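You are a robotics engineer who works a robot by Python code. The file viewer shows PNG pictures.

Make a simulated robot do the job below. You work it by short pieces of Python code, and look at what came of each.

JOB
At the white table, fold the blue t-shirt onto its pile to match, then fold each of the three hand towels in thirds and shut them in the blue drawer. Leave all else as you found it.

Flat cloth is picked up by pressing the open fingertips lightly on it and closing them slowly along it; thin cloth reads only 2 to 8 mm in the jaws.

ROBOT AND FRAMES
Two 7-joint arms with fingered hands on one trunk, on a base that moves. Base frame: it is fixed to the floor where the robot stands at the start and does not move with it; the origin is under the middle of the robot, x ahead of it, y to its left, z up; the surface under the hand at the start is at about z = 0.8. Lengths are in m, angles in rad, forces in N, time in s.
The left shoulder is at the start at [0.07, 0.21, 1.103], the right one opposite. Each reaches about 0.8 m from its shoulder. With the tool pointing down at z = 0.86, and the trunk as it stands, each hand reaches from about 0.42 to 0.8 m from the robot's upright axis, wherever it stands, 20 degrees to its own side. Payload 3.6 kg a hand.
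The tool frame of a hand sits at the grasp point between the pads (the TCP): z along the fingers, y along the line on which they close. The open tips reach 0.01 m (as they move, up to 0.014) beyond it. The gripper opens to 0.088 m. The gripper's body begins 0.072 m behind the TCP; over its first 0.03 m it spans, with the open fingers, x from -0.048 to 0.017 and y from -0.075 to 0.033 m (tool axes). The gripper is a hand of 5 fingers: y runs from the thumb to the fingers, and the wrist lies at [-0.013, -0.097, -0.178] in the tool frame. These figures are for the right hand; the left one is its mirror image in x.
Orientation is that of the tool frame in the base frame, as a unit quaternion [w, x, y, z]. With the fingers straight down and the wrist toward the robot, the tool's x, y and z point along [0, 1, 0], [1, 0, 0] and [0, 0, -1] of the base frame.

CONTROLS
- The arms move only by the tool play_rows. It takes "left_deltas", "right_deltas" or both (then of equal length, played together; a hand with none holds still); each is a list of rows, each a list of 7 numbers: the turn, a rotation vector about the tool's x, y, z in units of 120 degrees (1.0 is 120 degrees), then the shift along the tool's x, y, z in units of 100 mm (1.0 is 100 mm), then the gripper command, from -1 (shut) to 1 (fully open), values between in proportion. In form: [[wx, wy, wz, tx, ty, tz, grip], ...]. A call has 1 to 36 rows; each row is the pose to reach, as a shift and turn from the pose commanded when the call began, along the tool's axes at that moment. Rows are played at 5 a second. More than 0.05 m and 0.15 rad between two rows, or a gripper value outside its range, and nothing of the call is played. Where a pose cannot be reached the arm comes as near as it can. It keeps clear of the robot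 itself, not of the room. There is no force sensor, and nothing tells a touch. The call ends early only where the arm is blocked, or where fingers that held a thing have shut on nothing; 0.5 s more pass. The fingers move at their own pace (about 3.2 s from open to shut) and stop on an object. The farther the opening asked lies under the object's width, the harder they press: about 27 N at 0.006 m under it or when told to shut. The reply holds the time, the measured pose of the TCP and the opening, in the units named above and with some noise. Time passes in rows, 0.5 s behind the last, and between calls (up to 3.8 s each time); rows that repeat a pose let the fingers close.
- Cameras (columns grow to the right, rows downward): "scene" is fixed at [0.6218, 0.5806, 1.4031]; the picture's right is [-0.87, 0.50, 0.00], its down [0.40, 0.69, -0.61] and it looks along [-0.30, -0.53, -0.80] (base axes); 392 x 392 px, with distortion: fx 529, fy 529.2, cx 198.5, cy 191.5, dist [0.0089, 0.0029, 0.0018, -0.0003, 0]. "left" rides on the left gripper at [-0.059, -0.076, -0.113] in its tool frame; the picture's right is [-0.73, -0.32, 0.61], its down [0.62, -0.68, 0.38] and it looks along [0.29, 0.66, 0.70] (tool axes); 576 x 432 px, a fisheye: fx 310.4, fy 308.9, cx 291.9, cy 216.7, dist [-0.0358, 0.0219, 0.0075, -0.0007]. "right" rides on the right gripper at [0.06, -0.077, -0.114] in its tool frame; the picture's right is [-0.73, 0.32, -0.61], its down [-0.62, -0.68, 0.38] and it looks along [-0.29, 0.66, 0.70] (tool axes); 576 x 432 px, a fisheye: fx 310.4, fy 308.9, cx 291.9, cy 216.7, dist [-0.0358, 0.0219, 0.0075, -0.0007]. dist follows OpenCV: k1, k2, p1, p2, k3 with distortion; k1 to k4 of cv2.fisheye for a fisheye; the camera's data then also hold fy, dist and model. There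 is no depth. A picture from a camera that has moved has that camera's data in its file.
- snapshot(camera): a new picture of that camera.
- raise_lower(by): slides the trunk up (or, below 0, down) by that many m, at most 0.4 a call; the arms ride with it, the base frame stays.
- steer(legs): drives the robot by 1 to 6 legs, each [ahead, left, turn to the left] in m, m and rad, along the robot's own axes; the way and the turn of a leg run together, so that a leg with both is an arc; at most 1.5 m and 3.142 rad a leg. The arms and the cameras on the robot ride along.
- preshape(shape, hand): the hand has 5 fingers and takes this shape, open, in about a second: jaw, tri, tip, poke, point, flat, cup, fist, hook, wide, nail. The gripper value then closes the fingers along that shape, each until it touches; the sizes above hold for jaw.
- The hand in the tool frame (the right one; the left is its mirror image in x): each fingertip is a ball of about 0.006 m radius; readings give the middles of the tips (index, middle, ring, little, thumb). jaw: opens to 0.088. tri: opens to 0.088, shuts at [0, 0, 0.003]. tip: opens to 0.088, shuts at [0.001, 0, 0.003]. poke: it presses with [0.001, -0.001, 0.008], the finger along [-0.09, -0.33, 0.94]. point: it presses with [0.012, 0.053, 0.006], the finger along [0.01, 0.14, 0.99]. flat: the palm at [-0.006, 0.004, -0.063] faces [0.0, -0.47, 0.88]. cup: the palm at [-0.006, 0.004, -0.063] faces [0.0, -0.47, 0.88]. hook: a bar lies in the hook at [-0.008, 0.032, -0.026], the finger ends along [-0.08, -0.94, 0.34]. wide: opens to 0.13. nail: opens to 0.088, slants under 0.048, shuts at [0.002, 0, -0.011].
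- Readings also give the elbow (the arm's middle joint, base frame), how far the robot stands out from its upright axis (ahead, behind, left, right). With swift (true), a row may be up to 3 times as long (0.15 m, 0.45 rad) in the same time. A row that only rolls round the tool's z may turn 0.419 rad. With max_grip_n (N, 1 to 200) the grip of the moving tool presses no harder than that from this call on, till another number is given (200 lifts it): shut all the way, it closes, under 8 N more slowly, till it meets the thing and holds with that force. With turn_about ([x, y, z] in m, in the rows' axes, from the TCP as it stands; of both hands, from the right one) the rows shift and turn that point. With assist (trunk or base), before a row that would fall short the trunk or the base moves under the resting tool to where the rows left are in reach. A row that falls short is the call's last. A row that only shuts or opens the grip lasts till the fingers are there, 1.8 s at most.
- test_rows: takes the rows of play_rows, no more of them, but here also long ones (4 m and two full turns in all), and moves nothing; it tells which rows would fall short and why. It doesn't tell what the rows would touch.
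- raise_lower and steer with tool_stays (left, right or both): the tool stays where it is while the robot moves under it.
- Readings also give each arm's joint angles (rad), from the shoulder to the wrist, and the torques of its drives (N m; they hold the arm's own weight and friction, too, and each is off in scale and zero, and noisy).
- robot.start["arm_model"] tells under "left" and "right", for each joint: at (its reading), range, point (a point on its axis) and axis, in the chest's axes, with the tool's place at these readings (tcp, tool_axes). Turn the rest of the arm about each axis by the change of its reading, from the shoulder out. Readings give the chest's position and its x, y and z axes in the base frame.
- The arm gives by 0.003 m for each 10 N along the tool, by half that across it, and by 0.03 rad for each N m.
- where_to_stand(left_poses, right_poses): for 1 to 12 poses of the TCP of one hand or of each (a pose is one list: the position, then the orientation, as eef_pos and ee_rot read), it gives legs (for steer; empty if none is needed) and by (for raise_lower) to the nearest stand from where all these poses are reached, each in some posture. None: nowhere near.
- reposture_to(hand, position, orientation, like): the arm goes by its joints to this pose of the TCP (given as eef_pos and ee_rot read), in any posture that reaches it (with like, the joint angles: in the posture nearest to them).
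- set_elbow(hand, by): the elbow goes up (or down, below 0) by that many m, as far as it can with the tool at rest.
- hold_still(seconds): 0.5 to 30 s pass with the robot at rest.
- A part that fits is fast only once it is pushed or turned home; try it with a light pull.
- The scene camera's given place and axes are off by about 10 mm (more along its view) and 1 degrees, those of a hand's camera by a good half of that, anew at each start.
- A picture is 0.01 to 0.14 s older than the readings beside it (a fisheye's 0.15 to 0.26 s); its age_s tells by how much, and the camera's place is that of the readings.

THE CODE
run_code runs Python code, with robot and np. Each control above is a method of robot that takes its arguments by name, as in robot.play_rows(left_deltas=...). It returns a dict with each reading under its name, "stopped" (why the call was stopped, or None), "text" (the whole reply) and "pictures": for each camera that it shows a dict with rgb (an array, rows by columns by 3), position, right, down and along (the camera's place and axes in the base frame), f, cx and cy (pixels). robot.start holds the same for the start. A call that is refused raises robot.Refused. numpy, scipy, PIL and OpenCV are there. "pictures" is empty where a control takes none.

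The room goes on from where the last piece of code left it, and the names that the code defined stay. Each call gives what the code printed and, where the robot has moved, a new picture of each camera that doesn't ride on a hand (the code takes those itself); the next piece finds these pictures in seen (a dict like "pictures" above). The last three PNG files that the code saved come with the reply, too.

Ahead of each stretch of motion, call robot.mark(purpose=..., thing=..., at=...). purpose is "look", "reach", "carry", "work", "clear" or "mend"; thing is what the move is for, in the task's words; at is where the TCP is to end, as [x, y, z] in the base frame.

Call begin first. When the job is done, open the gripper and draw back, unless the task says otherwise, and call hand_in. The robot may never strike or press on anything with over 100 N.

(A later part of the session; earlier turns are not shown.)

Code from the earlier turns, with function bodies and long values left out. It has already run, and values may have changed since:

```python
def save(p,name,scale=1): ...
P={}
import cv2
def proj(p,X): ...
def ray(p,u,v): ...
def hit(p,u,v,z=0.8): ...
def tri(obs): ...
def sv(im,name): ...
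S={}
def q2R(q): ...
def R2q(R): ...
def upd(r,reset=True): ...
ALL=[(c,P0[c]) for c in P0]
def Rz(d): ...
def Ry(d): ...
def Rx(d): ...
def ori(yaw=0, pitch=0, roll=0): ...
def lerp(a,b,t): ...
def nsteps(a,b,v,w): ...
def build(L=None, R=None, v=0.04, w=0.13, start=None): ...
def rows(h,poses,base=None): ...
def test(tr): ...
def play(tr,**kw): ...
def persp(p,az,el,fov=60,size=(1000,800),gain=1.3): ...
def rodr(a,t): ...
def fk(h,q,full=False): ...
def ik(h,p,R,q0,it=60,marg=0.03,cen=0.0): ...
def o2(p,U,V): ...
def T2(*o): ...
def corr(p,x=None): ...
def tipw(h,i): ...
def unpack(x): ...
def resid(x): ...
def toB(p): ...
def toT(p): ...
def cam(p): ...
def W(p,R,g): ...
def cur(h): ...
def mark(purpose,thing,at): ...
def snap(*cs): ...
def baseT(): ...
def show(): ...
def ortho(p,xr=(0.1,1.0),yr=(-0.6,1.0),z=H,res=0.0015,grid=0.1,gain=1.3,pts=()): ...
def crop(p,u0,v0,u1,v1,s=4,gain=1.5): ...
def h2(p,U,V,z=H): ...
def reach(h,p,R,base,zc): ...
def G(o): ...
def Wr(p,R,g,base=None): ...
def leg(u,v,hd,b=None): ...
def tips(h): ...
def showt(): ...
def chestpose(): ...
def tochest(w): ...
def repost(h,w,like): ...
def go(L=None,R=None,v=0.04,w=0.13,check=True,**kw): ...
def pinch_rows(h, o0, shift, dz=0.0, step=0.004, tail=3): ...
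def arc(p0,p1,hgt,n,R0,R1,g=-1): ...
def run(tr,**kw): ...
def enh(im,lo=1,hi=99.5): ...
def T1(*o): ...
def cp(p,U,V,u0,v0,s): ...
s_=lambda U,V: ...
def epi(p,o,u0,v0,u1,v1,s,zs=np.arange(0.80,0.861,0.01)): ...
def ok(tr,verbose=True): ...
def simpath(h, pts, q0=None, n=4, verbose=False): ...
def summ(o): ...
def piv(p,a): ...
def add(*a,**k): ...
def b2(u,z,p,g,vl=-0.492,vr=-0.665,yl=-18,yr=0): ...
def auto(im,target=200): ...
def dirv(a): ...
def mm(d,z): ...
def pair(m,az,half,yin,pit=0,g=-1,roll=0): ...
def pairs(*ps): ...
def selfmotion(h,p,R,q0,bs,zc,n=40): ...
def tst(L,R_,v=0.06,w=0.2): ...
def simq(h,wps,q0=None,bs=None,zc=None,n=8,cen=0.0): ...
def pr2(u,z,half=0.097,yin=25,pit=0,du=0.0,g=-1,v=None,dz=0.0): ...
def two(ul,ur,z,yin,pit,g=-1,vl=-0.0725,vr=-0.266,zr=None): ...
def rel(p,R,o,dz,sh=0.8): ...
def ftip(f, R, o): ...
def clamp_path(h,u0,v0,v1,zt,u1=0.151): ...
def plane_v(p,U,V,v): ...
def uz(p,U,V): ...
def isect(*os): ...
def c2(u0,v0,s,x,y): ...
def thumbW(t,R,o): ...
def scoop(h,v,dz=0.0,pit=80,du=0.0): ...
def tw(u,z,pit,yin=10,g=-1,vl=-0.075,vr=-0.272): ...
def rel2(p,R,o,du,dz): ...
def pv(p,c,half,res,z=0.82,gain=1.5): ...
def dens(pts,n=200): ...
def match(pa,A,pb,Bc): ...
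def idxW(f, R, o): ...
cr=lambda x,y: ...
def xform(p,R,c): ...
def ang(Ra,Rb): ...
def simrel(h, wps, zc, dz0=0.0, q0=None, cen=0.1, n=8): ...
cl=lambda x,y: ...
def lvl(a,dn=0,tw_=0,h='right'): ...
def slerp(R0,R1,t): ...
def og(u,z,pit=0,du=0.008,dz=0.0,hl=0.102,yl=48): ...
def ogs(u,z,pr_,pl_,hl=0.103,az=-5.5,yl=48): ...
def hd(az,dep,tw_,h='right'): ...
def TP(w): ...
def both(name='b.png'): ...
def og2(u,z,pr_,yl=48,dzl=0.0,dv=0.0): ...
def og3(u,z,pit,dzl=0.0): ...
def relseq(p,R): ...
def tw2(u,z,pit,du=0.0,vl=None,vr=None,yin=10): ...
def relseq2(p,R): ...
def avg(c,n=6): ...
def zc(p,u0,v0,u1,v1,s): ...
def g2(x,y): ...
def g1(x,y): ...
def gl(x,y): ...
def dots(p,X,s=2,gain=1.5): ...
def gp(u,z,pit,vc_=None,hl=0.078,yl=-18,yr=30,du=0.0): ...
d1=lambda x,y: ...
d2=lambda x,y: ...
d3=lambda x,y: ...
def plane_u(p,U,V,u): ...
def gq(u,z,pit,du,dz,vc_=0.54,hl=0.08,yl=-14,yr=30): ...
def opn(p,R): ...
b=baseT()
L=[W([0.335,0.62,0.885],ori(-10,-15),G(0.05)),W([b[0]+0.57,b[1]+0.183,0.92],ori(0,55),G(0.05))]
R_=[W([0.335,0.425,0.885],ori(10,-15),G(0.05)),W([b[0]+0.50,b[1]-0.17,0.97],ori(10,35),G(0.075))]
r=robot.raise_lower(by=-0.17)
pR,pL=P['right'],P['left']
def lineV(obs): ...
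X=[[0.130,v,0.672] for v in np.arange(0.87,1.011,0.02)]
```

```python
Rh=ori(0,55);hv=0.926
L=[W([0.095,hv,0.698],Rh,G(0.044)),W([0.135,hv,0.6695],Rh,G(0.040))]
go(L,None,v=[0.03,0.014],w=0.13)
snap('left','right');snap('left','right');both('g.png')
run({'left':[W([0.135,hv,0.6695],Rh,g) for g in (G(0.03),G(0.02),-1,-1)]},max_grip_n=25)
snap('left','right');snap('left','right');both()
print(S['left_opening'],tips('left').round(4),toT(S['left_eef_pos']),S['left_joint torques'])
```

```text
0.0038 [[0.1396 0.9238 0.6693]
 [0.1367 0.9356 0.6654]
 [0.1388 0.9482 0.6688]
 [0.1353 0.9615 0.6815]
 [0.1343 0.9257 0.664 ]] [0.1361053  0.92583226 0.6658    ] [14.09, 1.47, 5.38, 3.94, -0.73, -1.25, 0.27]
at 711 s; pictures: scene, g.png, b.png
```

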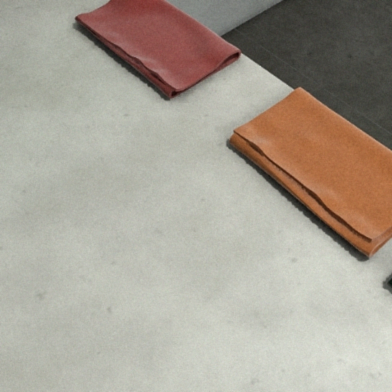

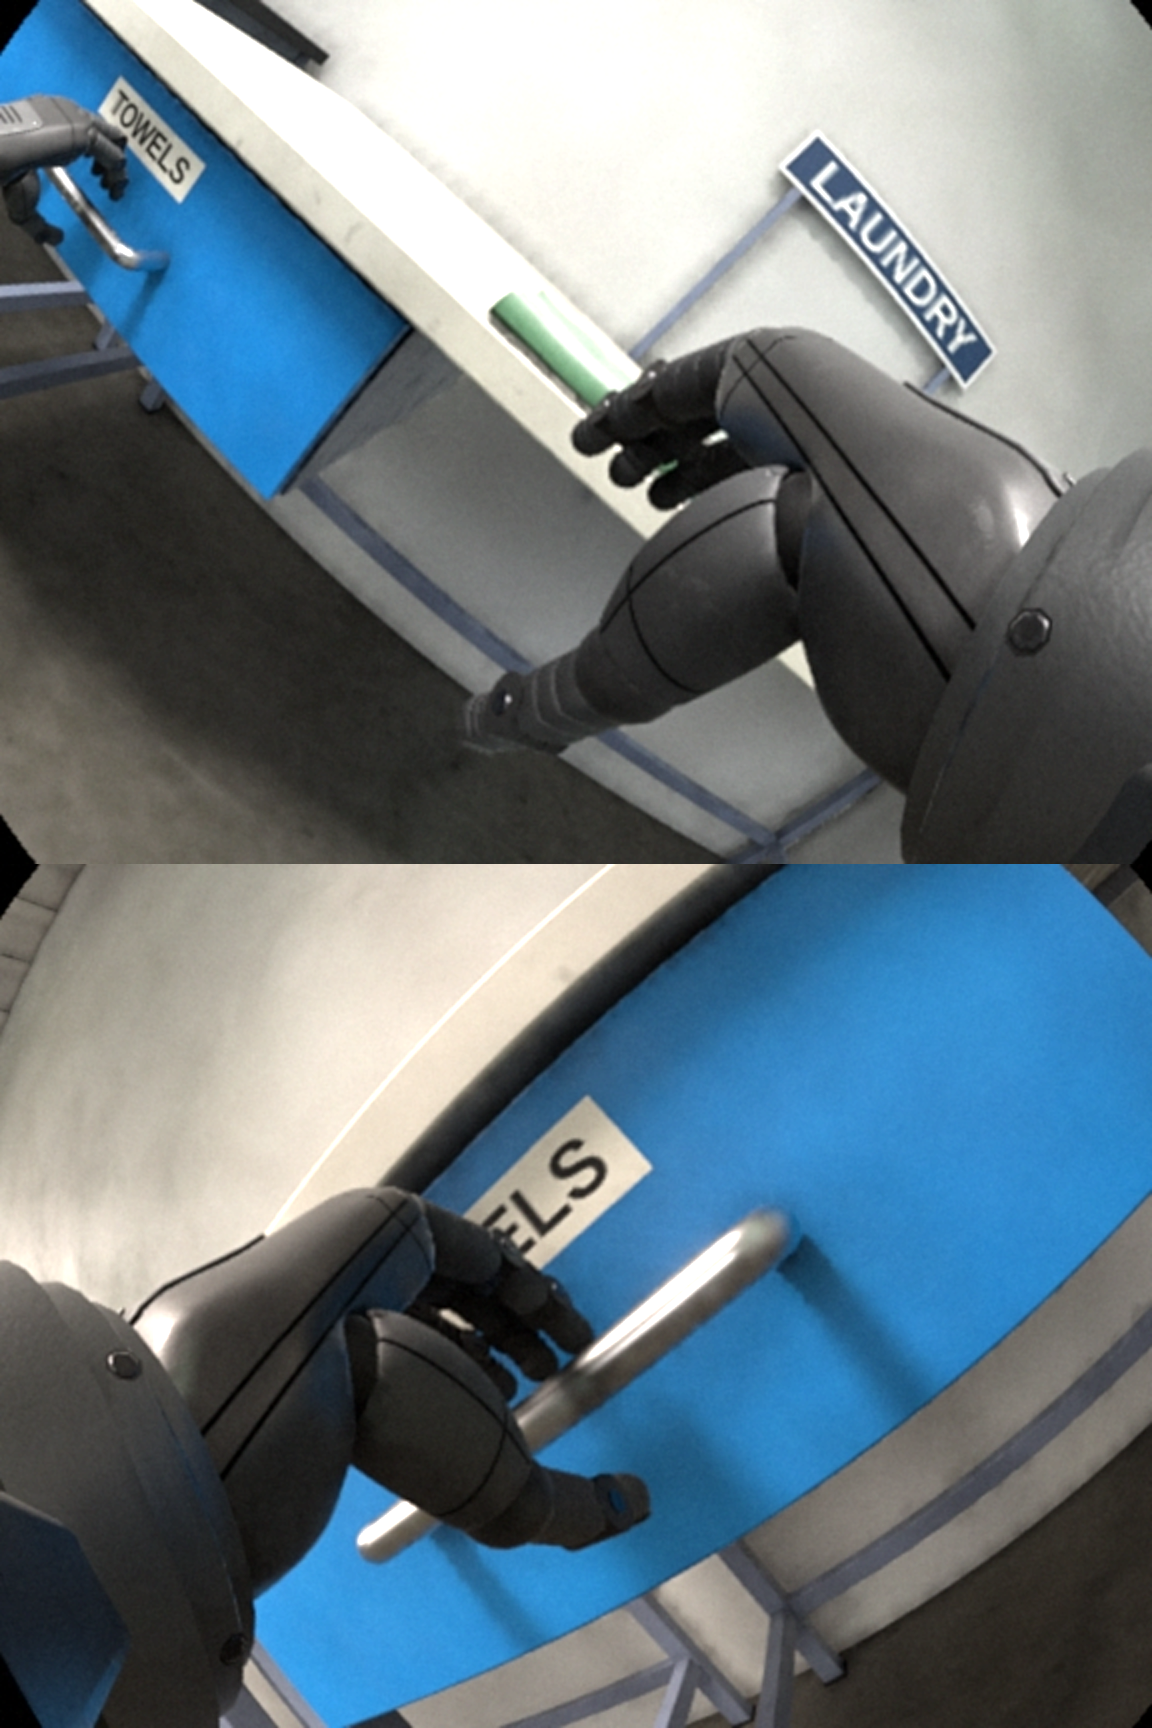

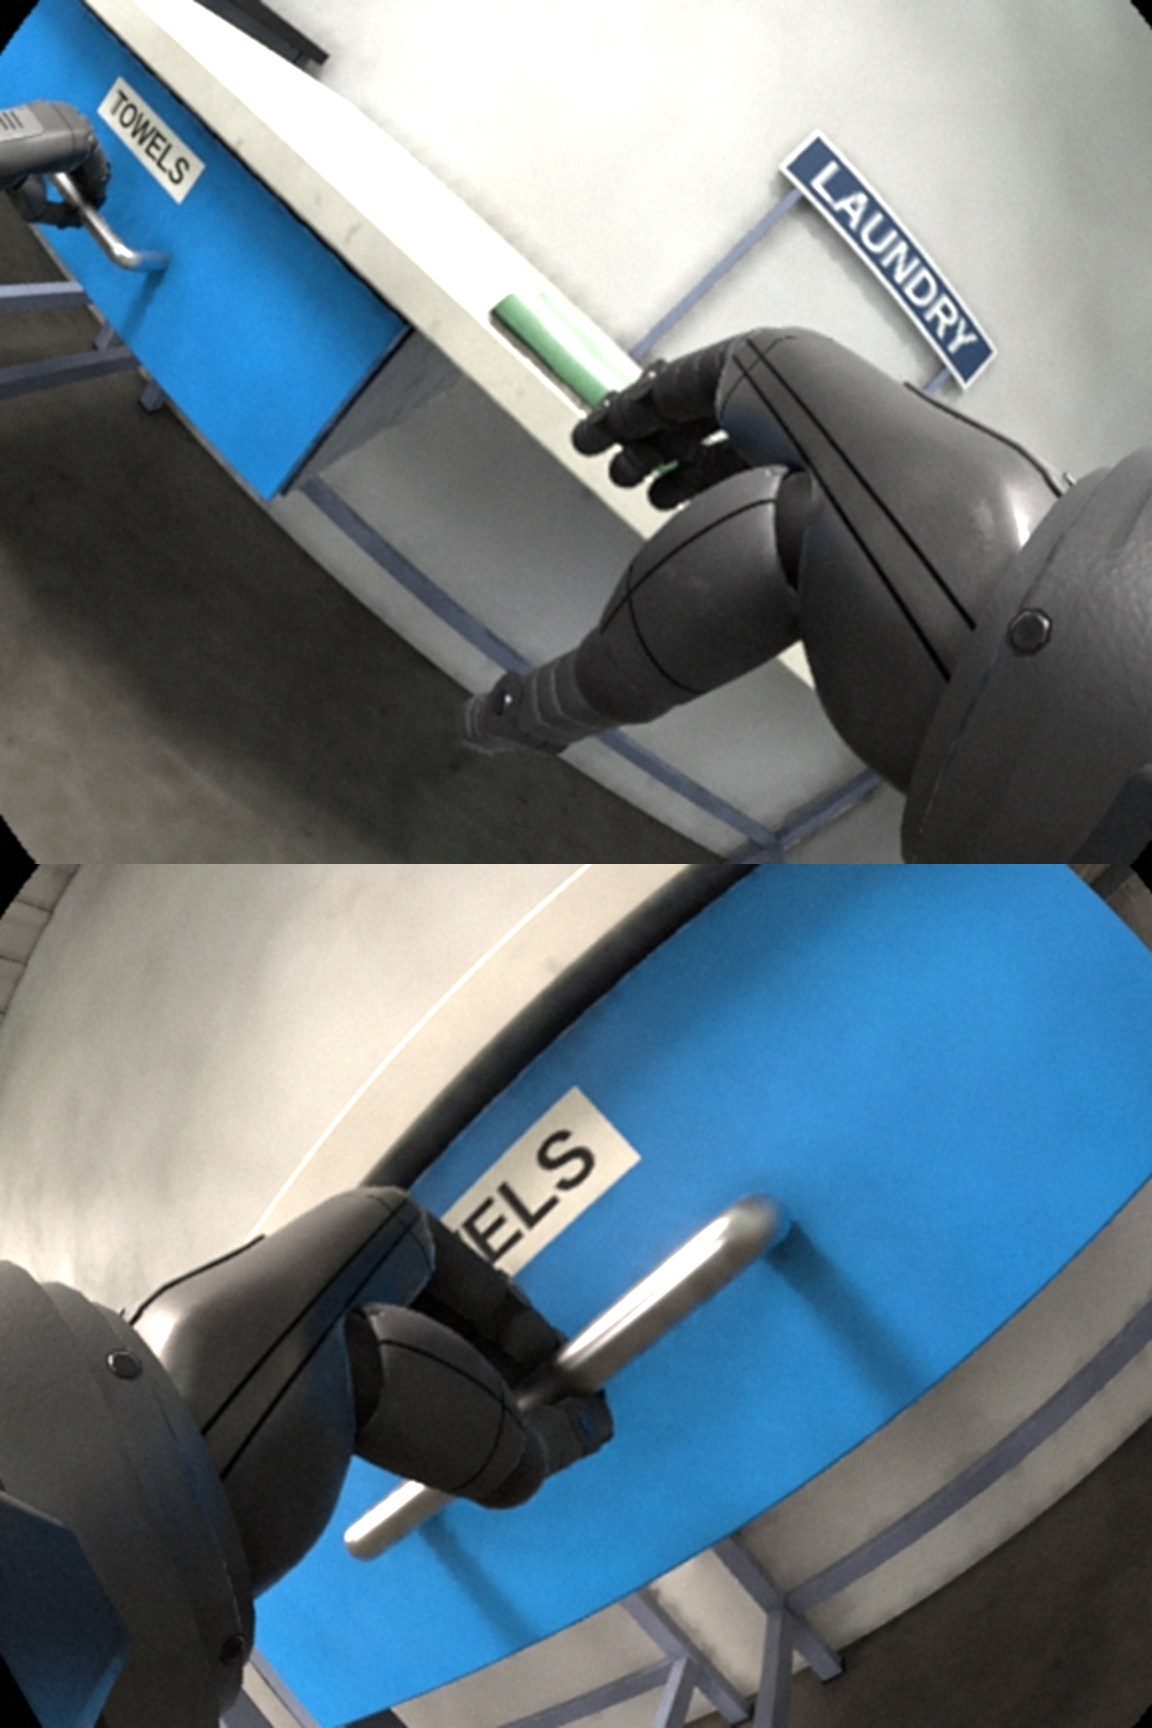

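```python
mark('work','blue drawer',[-0.2,hv,0.668])
go([W([0.125,hv,0.668],Rh,-1),W([0.10,hv,0.668],Rh,-1),W([-0.105,hv,0.668],Rh,-1)],None,v=[0.005,0.01,0.016])
print(S['left_opening'],toT(S['left_eef_pos']),S['left_joint torques'],S['left_elbow'])
snap('left','right');snap('left','right');both()
```

```text
0.0 [-0.10343024  0.92693973  0.6651    ] [7.62, 3.62, 5.51, 7.37, -2.3, -1.13, 0.24] [-0.652, 1.06, 0.828]
at 715 s; pictures: scene, b.png
```

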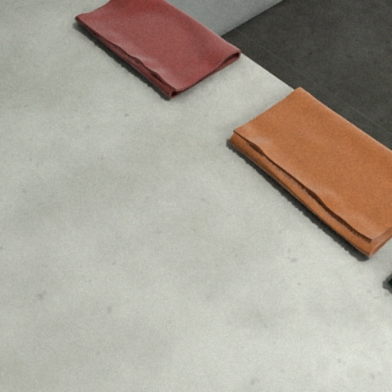

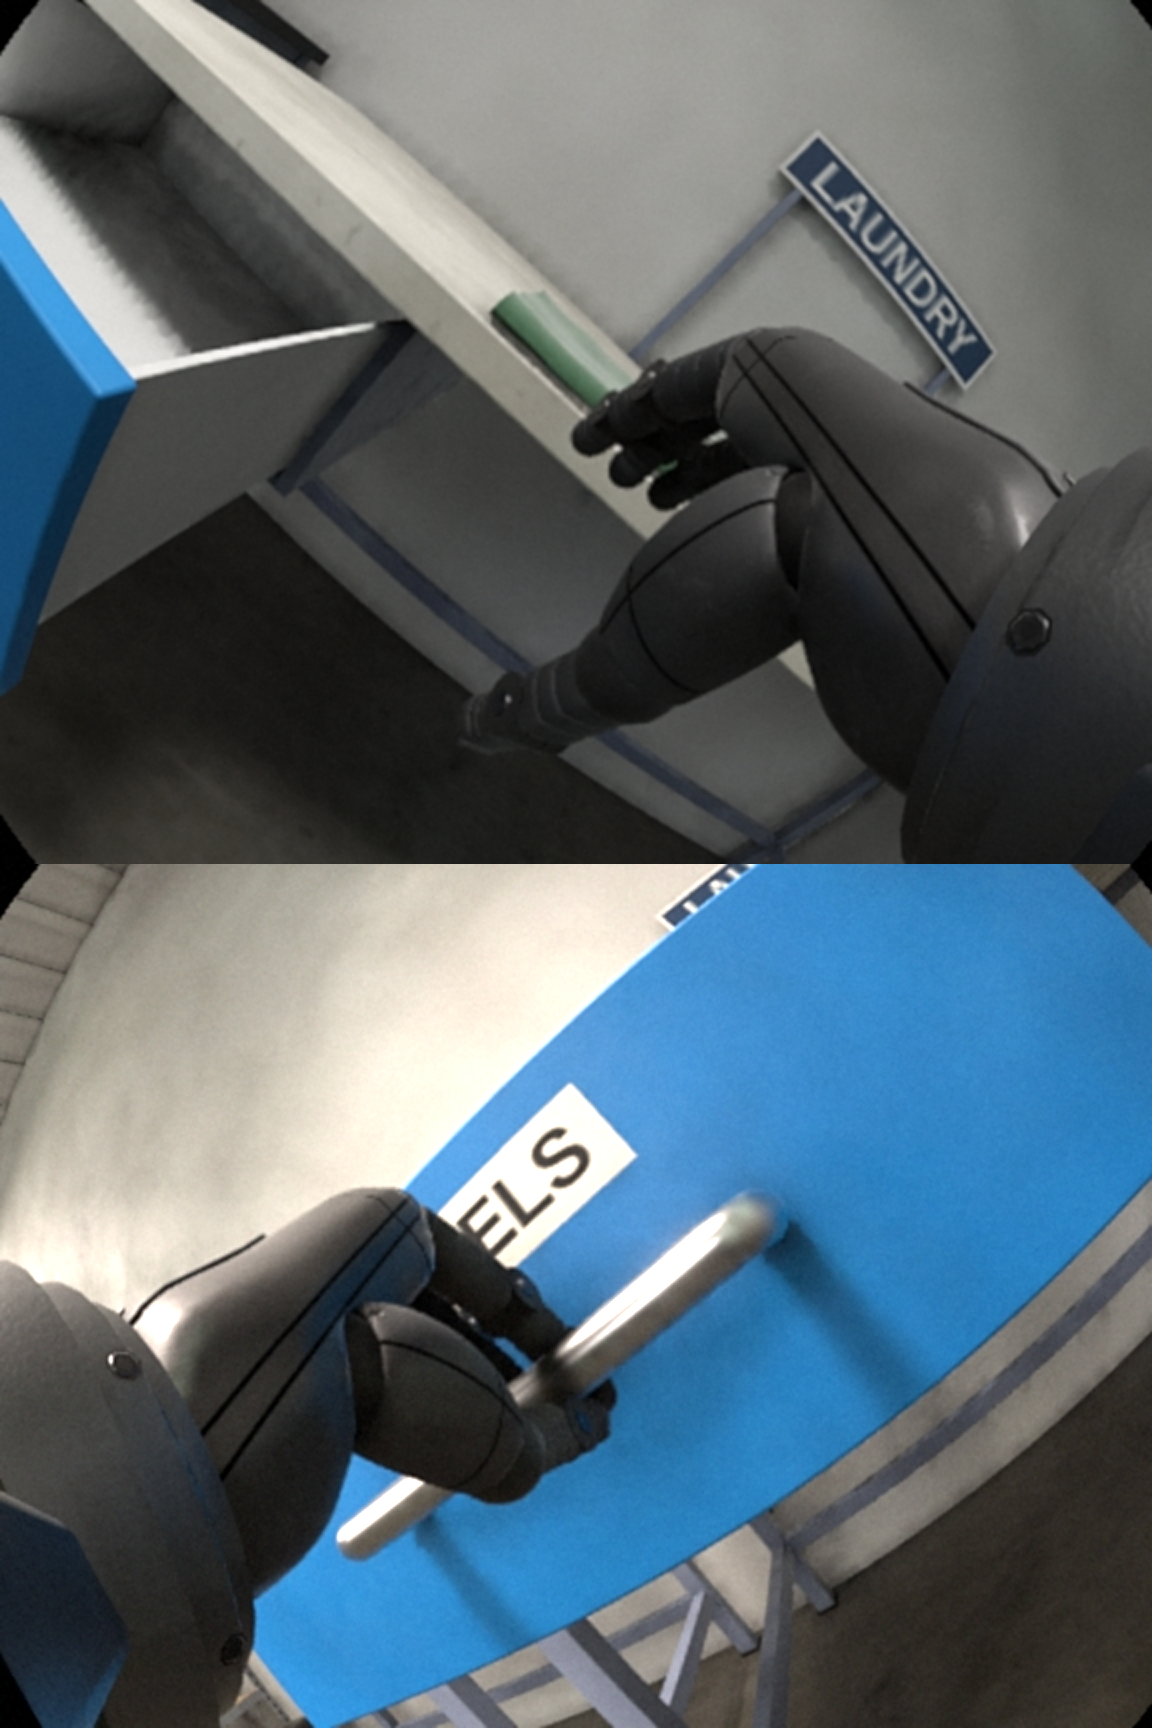

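```python
pR=P['right']
sv(auto(cv2.resize(pR['rgb'][0:280,0:240],None,fx=5,fy=5,interpolation=cv2.INTER_CUBIC)),'o.png')
for z in(0.61,0.62,0.63): print(z,h2(pR,146,146,z).round(3),h2(pR,290,320,z).round(3),h2(pR,2,113,z).round(3))
for U,V in[(100,398),(135,385),(133,378),(378,326),(3,693),(40,625),(245,492)]: print(U,V,plane_v(pR,U,V,0.688),plane_v(pR,U,V,0.705))
```

```text
0.61 [0.462 1.207 0.61 ] [0.419 0.847 0.61 ] [0.218 1.202 0.61 ]
0.62 [0.436 1.183 0.62 ] [0.395 0.837 0.62 ] [0.202 1.178 0.62 ]
0.63 [0.41  1.159 0.63 ] [0.37  0.828 0.63 ] [0.185 1.154 0.63 ]
100 398 [-0.07    0.688   0.7583] [-0.0452  0.705   0.7366]
135 385 [-0.0573  0.688   0.7598] [-0.0296  0.705   0.7384]
133 378 [-0.0599  0.688   0.7628] [-0.0328  0.705   0.7421]
378 326 [0.1194 0.688  0.7645] [0.1871 0.705  0.7442]
3 693 [-0.0661  0.688   0.599 ] [-0.0404  0.705   0.5411]
40 625 [-0.0537  0.688   0.6409] [-0.0251  0.705   0.5925]
245 492 [0.1041 0.688  0.6437] [0.1684 0.705  0.596 ]
at 715 s; pictures: o.png
```

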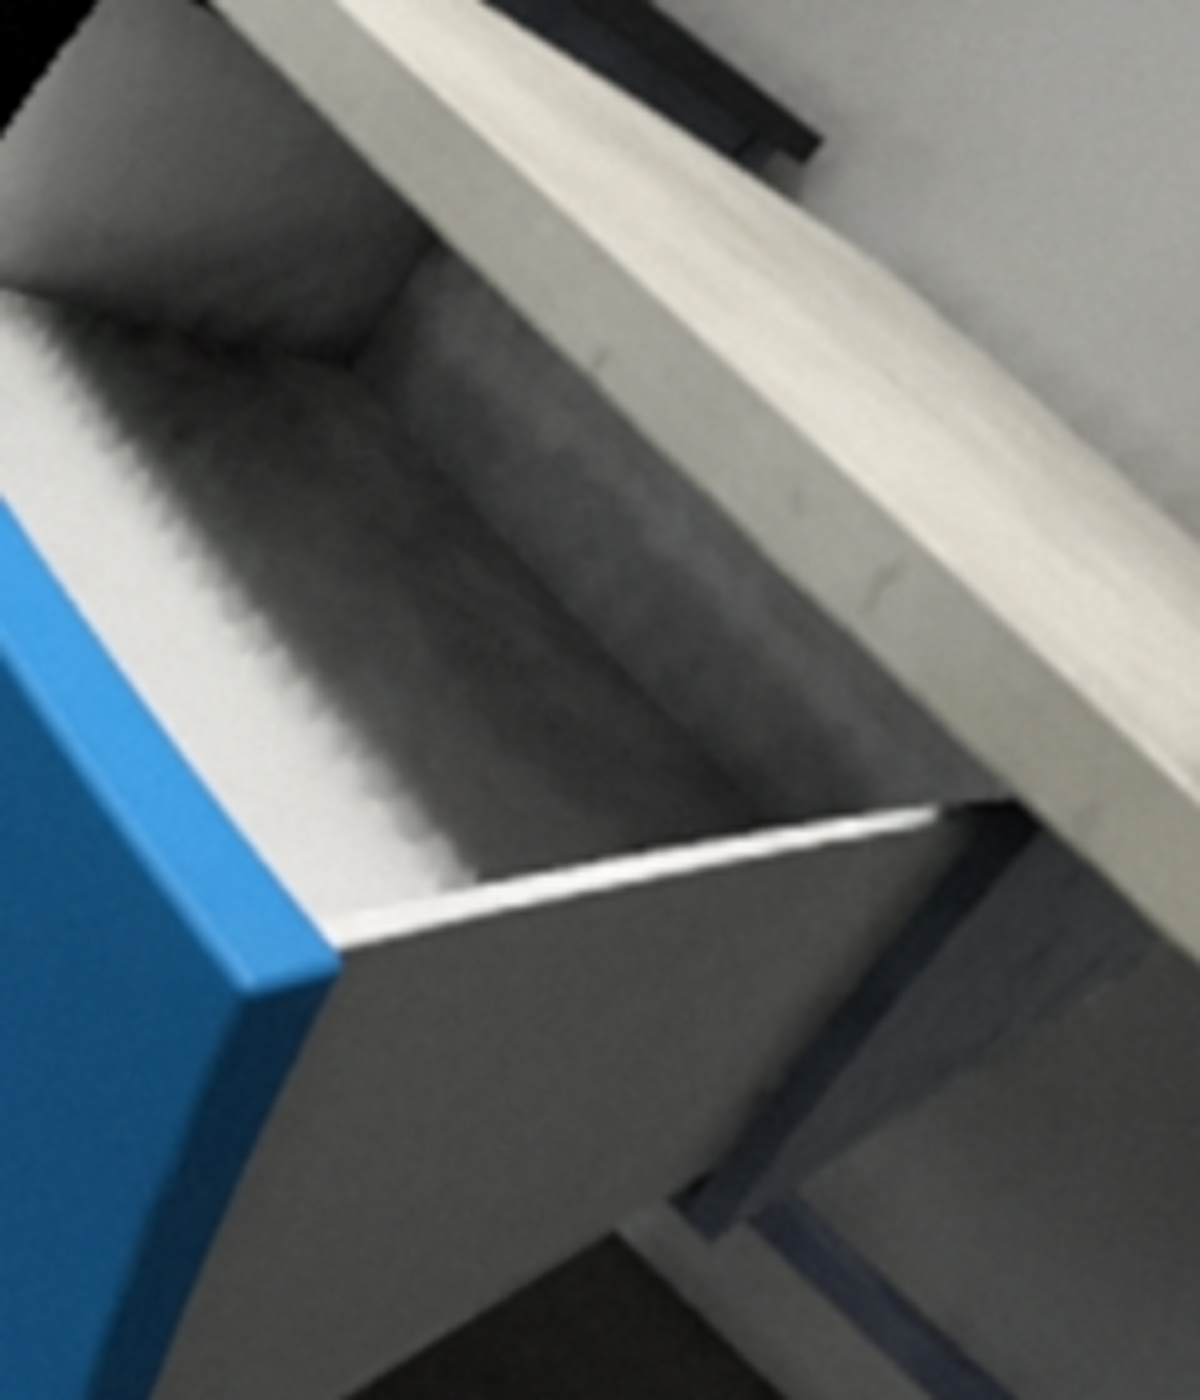

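```python
for ut in(-0.165,-0.215):
    go([W([ut,hv,0.667],Rh,-1)],None,v=0.01)
    e=toT(S['left_eef_pos'])
    print(ut,e.round(4),S['left_opening'],S['left_joint torques'],S['left_joint angles'])
    if e[0]-ut>0.004: break
snap('left','right');snap('left','right');both()
```

```text
-0.165 [-0.163   0.9271  0.6648] 0.0 [3.37, 3.37, 2.43, 7.48, -1.86, -0.67, 0.21] [-0.082, 0.862, -1.108, 2.004, -1.487, -1.199, 2.0]
-0.215 [-0.213   0.9273  0.6649] 0.0 [0.87, 2.71, 1.39, 7.64, -1.68, -0.65, 0.23] [-0.314, 0.85, -0.991, 2.047, -1.644, -1.189, 2.019]
at 718 s; pictures: scene, b.png
```

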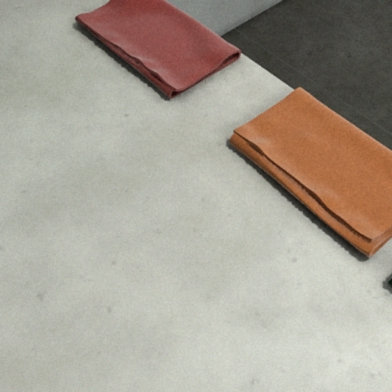

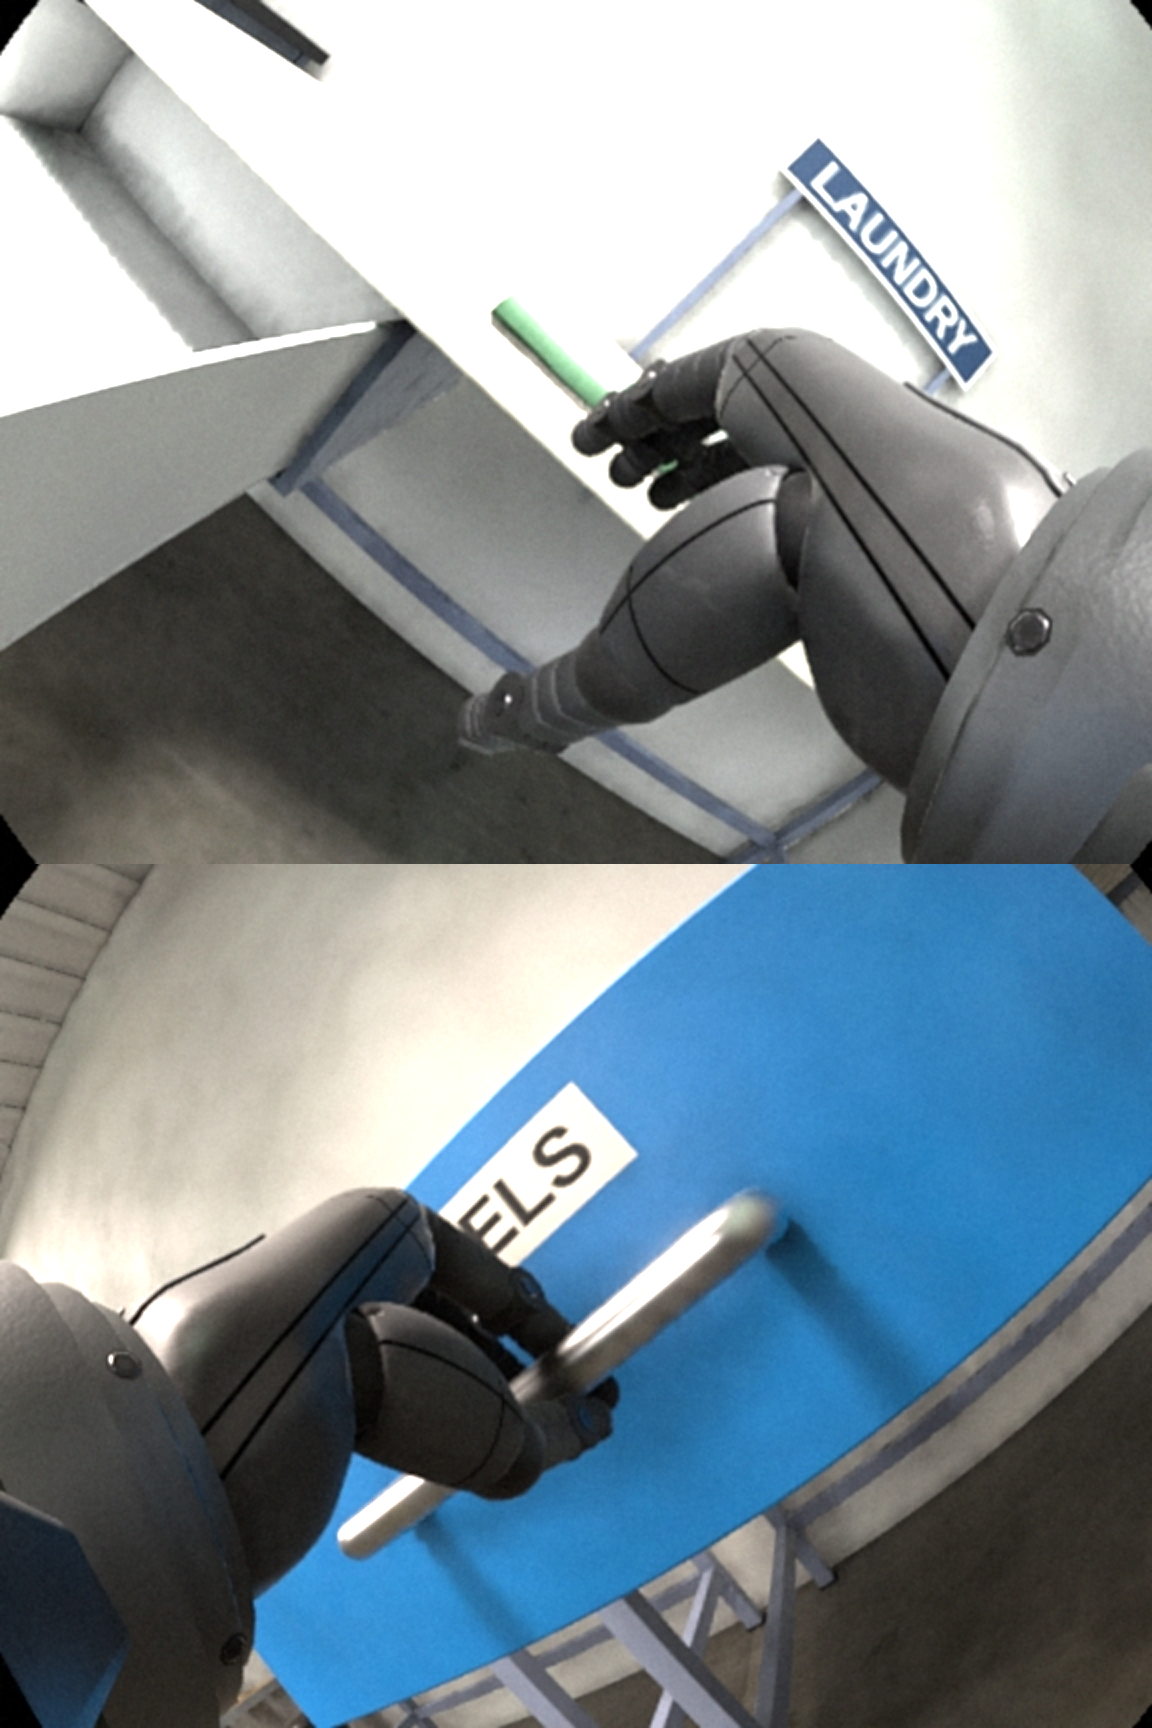

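```python
mark('clear','blue drawer',[-0.245,hv,0.73])
b=baseT()
run({'left':[W([-0.215,hv,0.667],Rh,g) for g in (G(0.015),G(0.028),G(0.04))]+[W([-0.222,hv,0.672],Rh,G(0.044)),W([-0.235,hv,0.683],Rh,G(0.046))]})
mark('reach','orange hand towel',[0.21,0.325,0.82])
pr0,RR0,g0=cur('right')
L=[W([-0.248,hv,0.73],ori(0,45),G(0.055)),W([-0.23,0.92,0.85],ori(-5,30),G(0.07)),W([b[0]+0.64,b[1]+0.102,0.89],ori(-10,27),G(0.088))]
R_=[W(pr0+[0,0,0.03],RR0,g0),W(pr0+[0.01,0.01,0.08],RR0,g0),W([b[0]+0.64,b[1]-0.102,0.89],ori(10,27),G(0.088))]
print(tst(L,R_))
go(L,R_,v=0.04,w=0.13)
snap('left','right');snap('left','right');both('g.png');DO_L,DO_R=P['left'],P['right']
print(S['left_elbow'],S['right_elbow'])
r=robot.steer(legs=[leg(-0.54,0.221,0)]);upd(r,True)
print(baseT(),S['chest position'],cur('left')[0],cur('right')[0])
snap('left','right','scene');snap('left','right','scene');both()
```

```text
(10, 'left hand would fall short: row 2, 3, 4, 5, 6, 7, 8, 9, 10 (row 2: joint 4 at its end (1 is at the shoulder); short by 0.028 m and 0.07 rad; another posture of the arm re')
left hand would fall short: row 3, 4, 5, 6, 7, 8, 9, 10, 11, 12, 13, 14, 15 (row 3: joint 4 at its end (1 is at the shoulder); short by 0.018 m and 0.035 rad; another posture of the arm reaches the last pose; with assist the robot looks for a place from which the rows are in reach)
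left fingertips at the last pose, as now bent (base frame): [[-0.05, 0.852, 0.898], [-0.051, 0.866, 0.898], [-0.053, 0.88, 0.902], [-0.056, 0.893, 0.912], [-0.104, 0.855, 0.873]]
right fingertips at the last pose, as now bent (base frame): [[-0.001, 0.677, 0.905], [0.004, 0.662, 0.906], [0.009, 0.649, 0.908], [0.008, 0.635, 0.922], [-0.071, 0.642, 0.867]]
Traceback (most recent call last):
  File "code302", line 9, in <module>
    go(L,R_,v=0.04,w=0.13)
    ~~^^^^^^^^^^^^^^^^^^^^
  File "code25", line 12, in go
    print(r['text']); raise RuntimeError('not reachable, nothing moved')
                      ^^^^^^^^^^^^^^^^^^^^^^^^^^^^^^^^^^^^^^^^^^^^^^^^^^
RuntimeError: not reachable, nothing moved
at 722 s; pictures: scene
```

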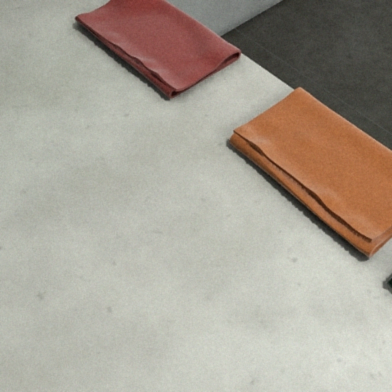

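```python
L=[W([-0.246,hv,0.725],ori(0,60),G(0.055)),W([-0.225,0.925,0.80],ori(-3,66),G(0.065)),W([-0.10,0.90,0.865],ori(-8,50),G(0.078)),W([b[0]+0.64,b[1]+0.102,0.89],ori(-10,27),G(0.088))]
R_=[W(pr0+[0,0,0.02],RR0,g0),W(pr0+[0.005,0.005,0.05],RR0,g0),W(pr0+[0.05,0.025,0.08],RR0,g0),W([b[0]+0.64,b[1]-0.102,0.89],ori(10,27),G(0.088))]
print(tst(L,R_))
go(L,R_,v=0.04,w=0.13)
snap('left','right');snap('left','right');both('g.png');DO_L,DO_R=P['left'],P['right']
print(S['left_elbow'],S['right_elbow'])
r=robot.steer(legs=[leg(-0.54,0.221,0)]);upd(r,True)
print(baseT(),S['chest position'],cur('left')[0],cur('right')[0])
snap('left','right','scene');snap('left','right','scene');both()
```

```text
(10, 'left hand would fall short: row 4, 5, 6, 7, 8 (row 4: joint 4 at its end (1 is at the shoulder); short by 0.008 m and 0.017 rad; another posture of the arm reaches the la')
left hand would fall short: row 6, 7, 8, 9, 10, 11 (row 6: joint 4 at its end (1 is at the shoulder); short by 0.031 m and 0.07 rad; another posture of the arm reaches the last pose; with assist the robot looks for a place from which the rows are in reach)
left fingertips at the last pose, as now bent (base frame): [[-0.05, 0.852, 0.898], [-0.051, 0.866, 0.898], [-0.053, 0.88, 0.902], [-0.056, 0.893, 0.912], [-0.104, 0.855, 0.873]]
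right fingertips at the last pose, as now bent (base frame): [[-0.001, 0.677, 0.905], [0.004, 0.662, 0.906], [0.009, 0.649, 0.908], [0.008, 0.635, 0.922], [-0.071, 0.642, 0.867]]
Traceback (most recent call last):
  File "code303", line 4, in <module>
    go(L,R_,v=0.04,w=0.13)
    ~~^^^^^^^^^^^^^^^^^^^^
  File "code25", line 12, in go
    print(r['text']); raise RuntimeError('not reachable, nothing moved')
                      ^^^^^^^^^^^^^^^^^^^^^^^^^^^^^^^^^^^^^^^^^^^^^^^^^^
RuntimeError: not reachable, nothing moved
at 722 s; pictures: scene
```

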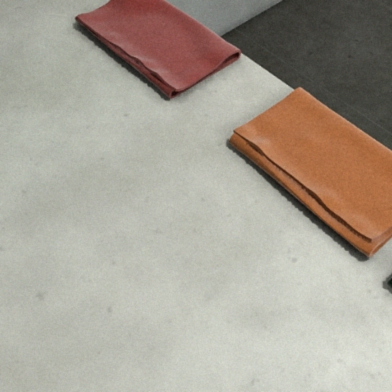

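```python
print(S['left_joint angles'],cur('left')[0])
for yaw,vv,pit,uu in[(0,0.926,66,-0.225),(0,0.926,80,-0.225),(-30,0.92,60,-0.225),(-45,0.90,55,-0.225),(-45,0.95,55,-0.225),(-30,0.97,60,-0.225),(-45,0.88,70,-0.225),(20,0.85,60,-0.225)]:
    L=[W([-0.246,hv,0.725],ori(yaw/3,58),G(0.055)),W([uu,vv,0.80],ori(yaw,pit),G(0.065)),W([-0.10,0.90,0.85],ori(yaw*0.6-4,50),G(0.078)),W([b[0]+0.64,b[1]+0.102,0.89],ori(-10,27),G(0.088))]
    print(yaw,vv,pit,[(float(q[3]),float(q[5]),float(e)) for q,e in simq('left',L,zc=1.043,cen=0.05)],tst(L,R_)[1][:100])
```

```text
[-0.424, 0.862, -0.937, 2.129, -1.688, -1.187, 1.99] [-0.235  0.926  0.683]
0 0.926 66 [(2.26, -1.13, 0.0), (2.42, -1.09, 0.0), (2.48, -1.06, 0.012), (1.8, -1.18, 0.0)] left hand would fall short: row 5, 6, 7 (row 5: joint 4 at its end (1 is at the shoulder); short by 
0 0.926 80 [(2.26, -1.13, 0.0), (2.24, -1.21, 0.0), (2.48, -1.01, 0.012), (1.8, -1.19, 0.0)] left hand would fall short: row 6 (row 6: joint 4 at its end (1 is at the shoulder); short by 0.034 
-30 0.92 60 [(2.26, -1.09, 0.0), (2.44, -0.94, 0.0), (2.48, -0.75, 0.0), (1.8, -1.1, 0.0)] every row is in reach
-45 0.9 55 [(2.25, -1.06, 0.0), (2.42, -0.69, 0.0), (2.42, -0.5, 0.0), (1.8, -1.08, 0.0)] every row is in reach
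-45 0.95 55 [(2.25, -1.06, 0.0), (2.34, -0.87, 0.0), (2.42, -0.49, 0.0), (1.8, -1.09, 0.0)] every row is in reach
-30 0.97 60 [(2.26, -1.09, 0.0), (2.37, -1.1, 0.0), (2.48, -0.73, 0.0), (1.8, -1.11, 0.0)] every row is in reach
-45 0.88 70 [(2.25, -1.06, 0.0), (2.27, -0.89, 0.0), (2.42, -0.53, 0.0), (1.8, -1.07, 0.0)] every row is in reach
20 0.85 60 [(2.25, -1.15, 0.0), (2.3, -1.11, 0.0), (2.48, -0.97, 0.003), (1.8, -1.26, 0.0)] every row is in reach
at 722 s; pictures: scene
```

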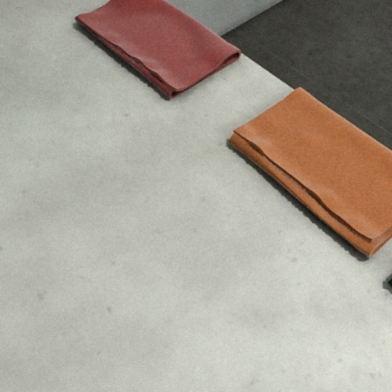

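```python
L=[W([-0.246,hv,0.725],ori(-12,58),G(0.055)),W([-0.225,0.93,0.80],ori(-36,60),G(0.065)),W([-0.10,0.90,0.85],ori(-27,50),G(0.078)),W([b[0]+0.64,b[1]+0.102,0.89],ori(-10,27),G(0.088))]
go(L,R_,v=0.04,w=0.13)
snap('left','right');snap('left','right');both('g.png');DO_L,DO_R=P['left'],P['right']
print(S['left_elbow'],S['right_elbow'])
r=robot.steer(legs=[leg(-0.54,0.221,0)]);upd(r,True)
print(baseT(),S['chest position'],cur('left')[0],cur('right')[0])
snap('left','right','scene');snap('left','right','scene');both()
```

```text
[-0.463, 1.049, 0.93] [-0.295, 0.311, 0.983]
(np.float64(-0.5413662928935257), np.float64(0.2169928960098036), np.float64(0.0029305796949579133)) [-0.572, 0.1053, 1.0436] [0.10030735 0.32904104 0.889     ] [0.10075724 0.1248336  0.8898    ]
at 729 s; pictures: scene, g.png, b.png
```

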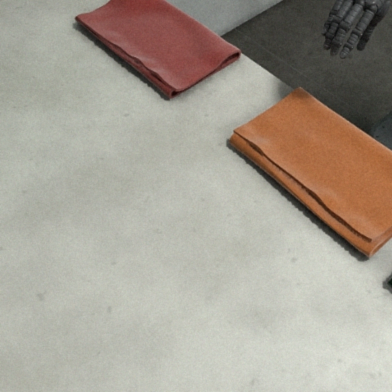

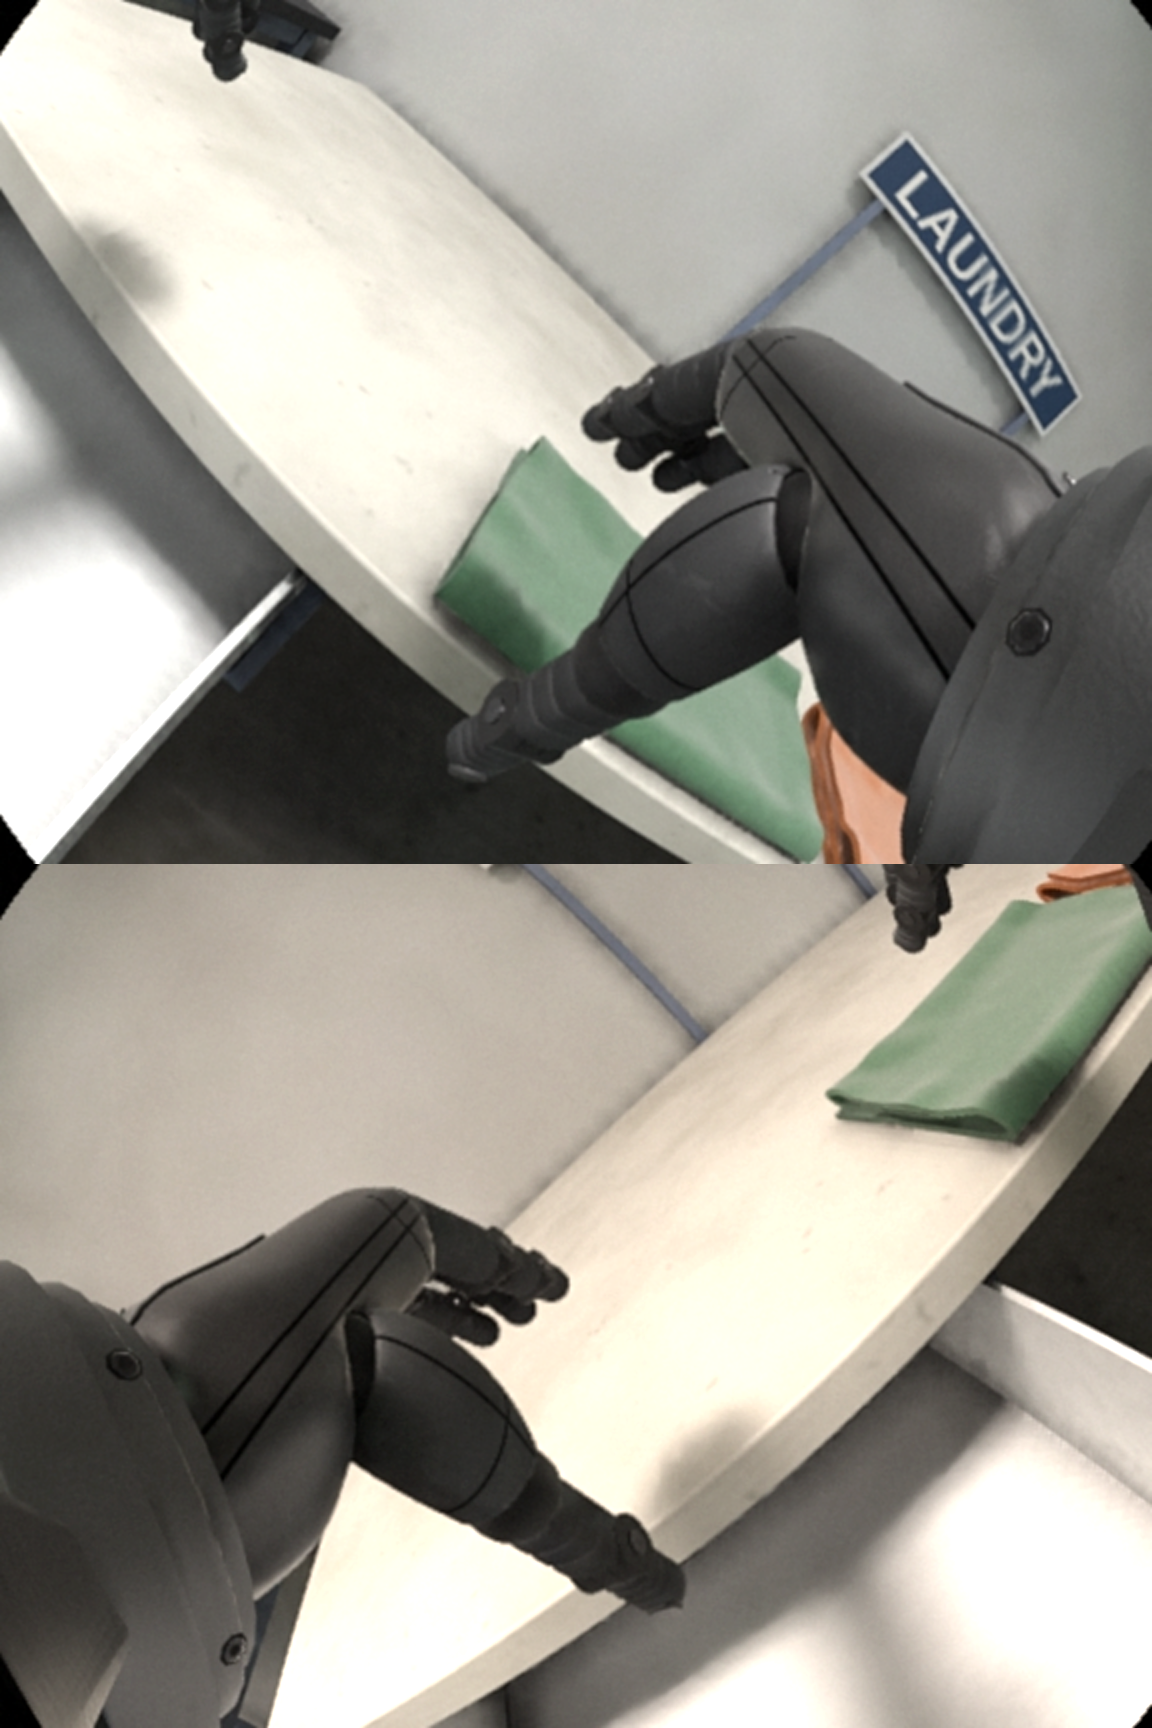

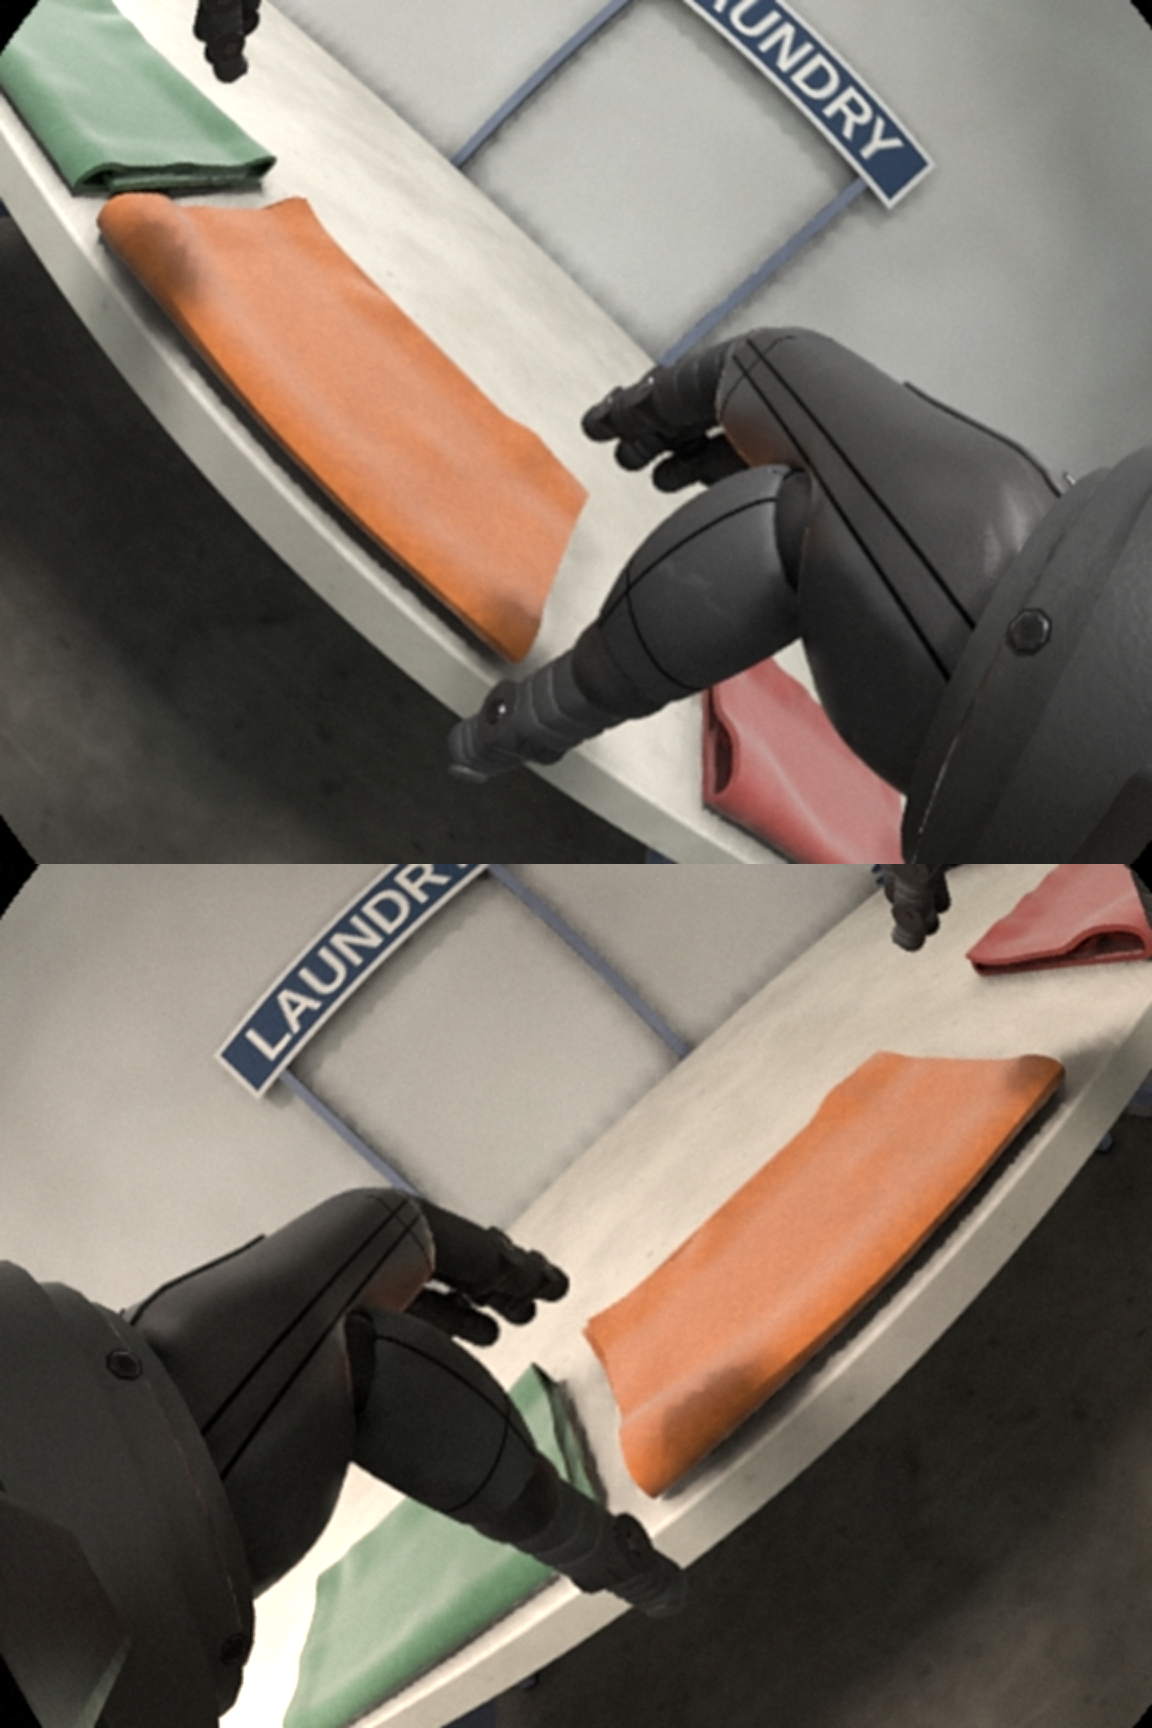

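```python
sv(np.hstack([auto(ortho(P[c],(0.08,0.4),(0.0,0.45),0.808,0.0006,0.05,1.0)) for c in('left','right')]),'o.png')
def sideview(p,v,ur=(0.13,0.36),zr=(0.785,0.86),res=0.00025):
    us=np.arange(ur[0],ur[1],res);zs=np.arange(zr[1],zr[0],-res);U,Z=np.meshgrid(us,zs)
    a,b2,ok=proj(p,np.stack([U,np.full_like(U,v),Z],-1));im=auto(cv2.remap(p['rgb'],a.astype(np.float32),b2.astype(np.float32),cv2.INTER_CUBIC)).copy()
    for g in np.arange(np.ceil(ur[0]*100),ur[1]*100):
        x=int((g/100-ur[0])/res);cv2.line(im,(x,im.shape[0]-(14 if g%5==0 else 7)),(x,im.shape[0]),(0,0,255),1)
        if g%5==0: cv2.putText(im,'%.2f'%(g/100),(x-14,im.shape[0]-18),0,0.4,(0,0,255),1)
    return im
GL=[cam(p) for c,p in ALL if c=='left' and np.linalg.norm(cam(p)['position']-[-0.02,0.585,0.935])<0.03]
print(len(GL),[g['position'].round(3) for g in GL][-4:])
ims=[sideview(GL[-1],0.357),sideview(P['right'],0.39),sideview(DO_L,0.657),sideview(P['left'],-0.04)]
sv(np.vstack(ims),'g.png')
```

```text
5 [array([-0.048,  0.587,  0.934]), array([-0.048,  0.587,  0.934]), array([-0.038,  0.578,  0.938]), array([-0.038,  0.578,  0.938])]
at 729 s; pictures: o.png, g.png
```

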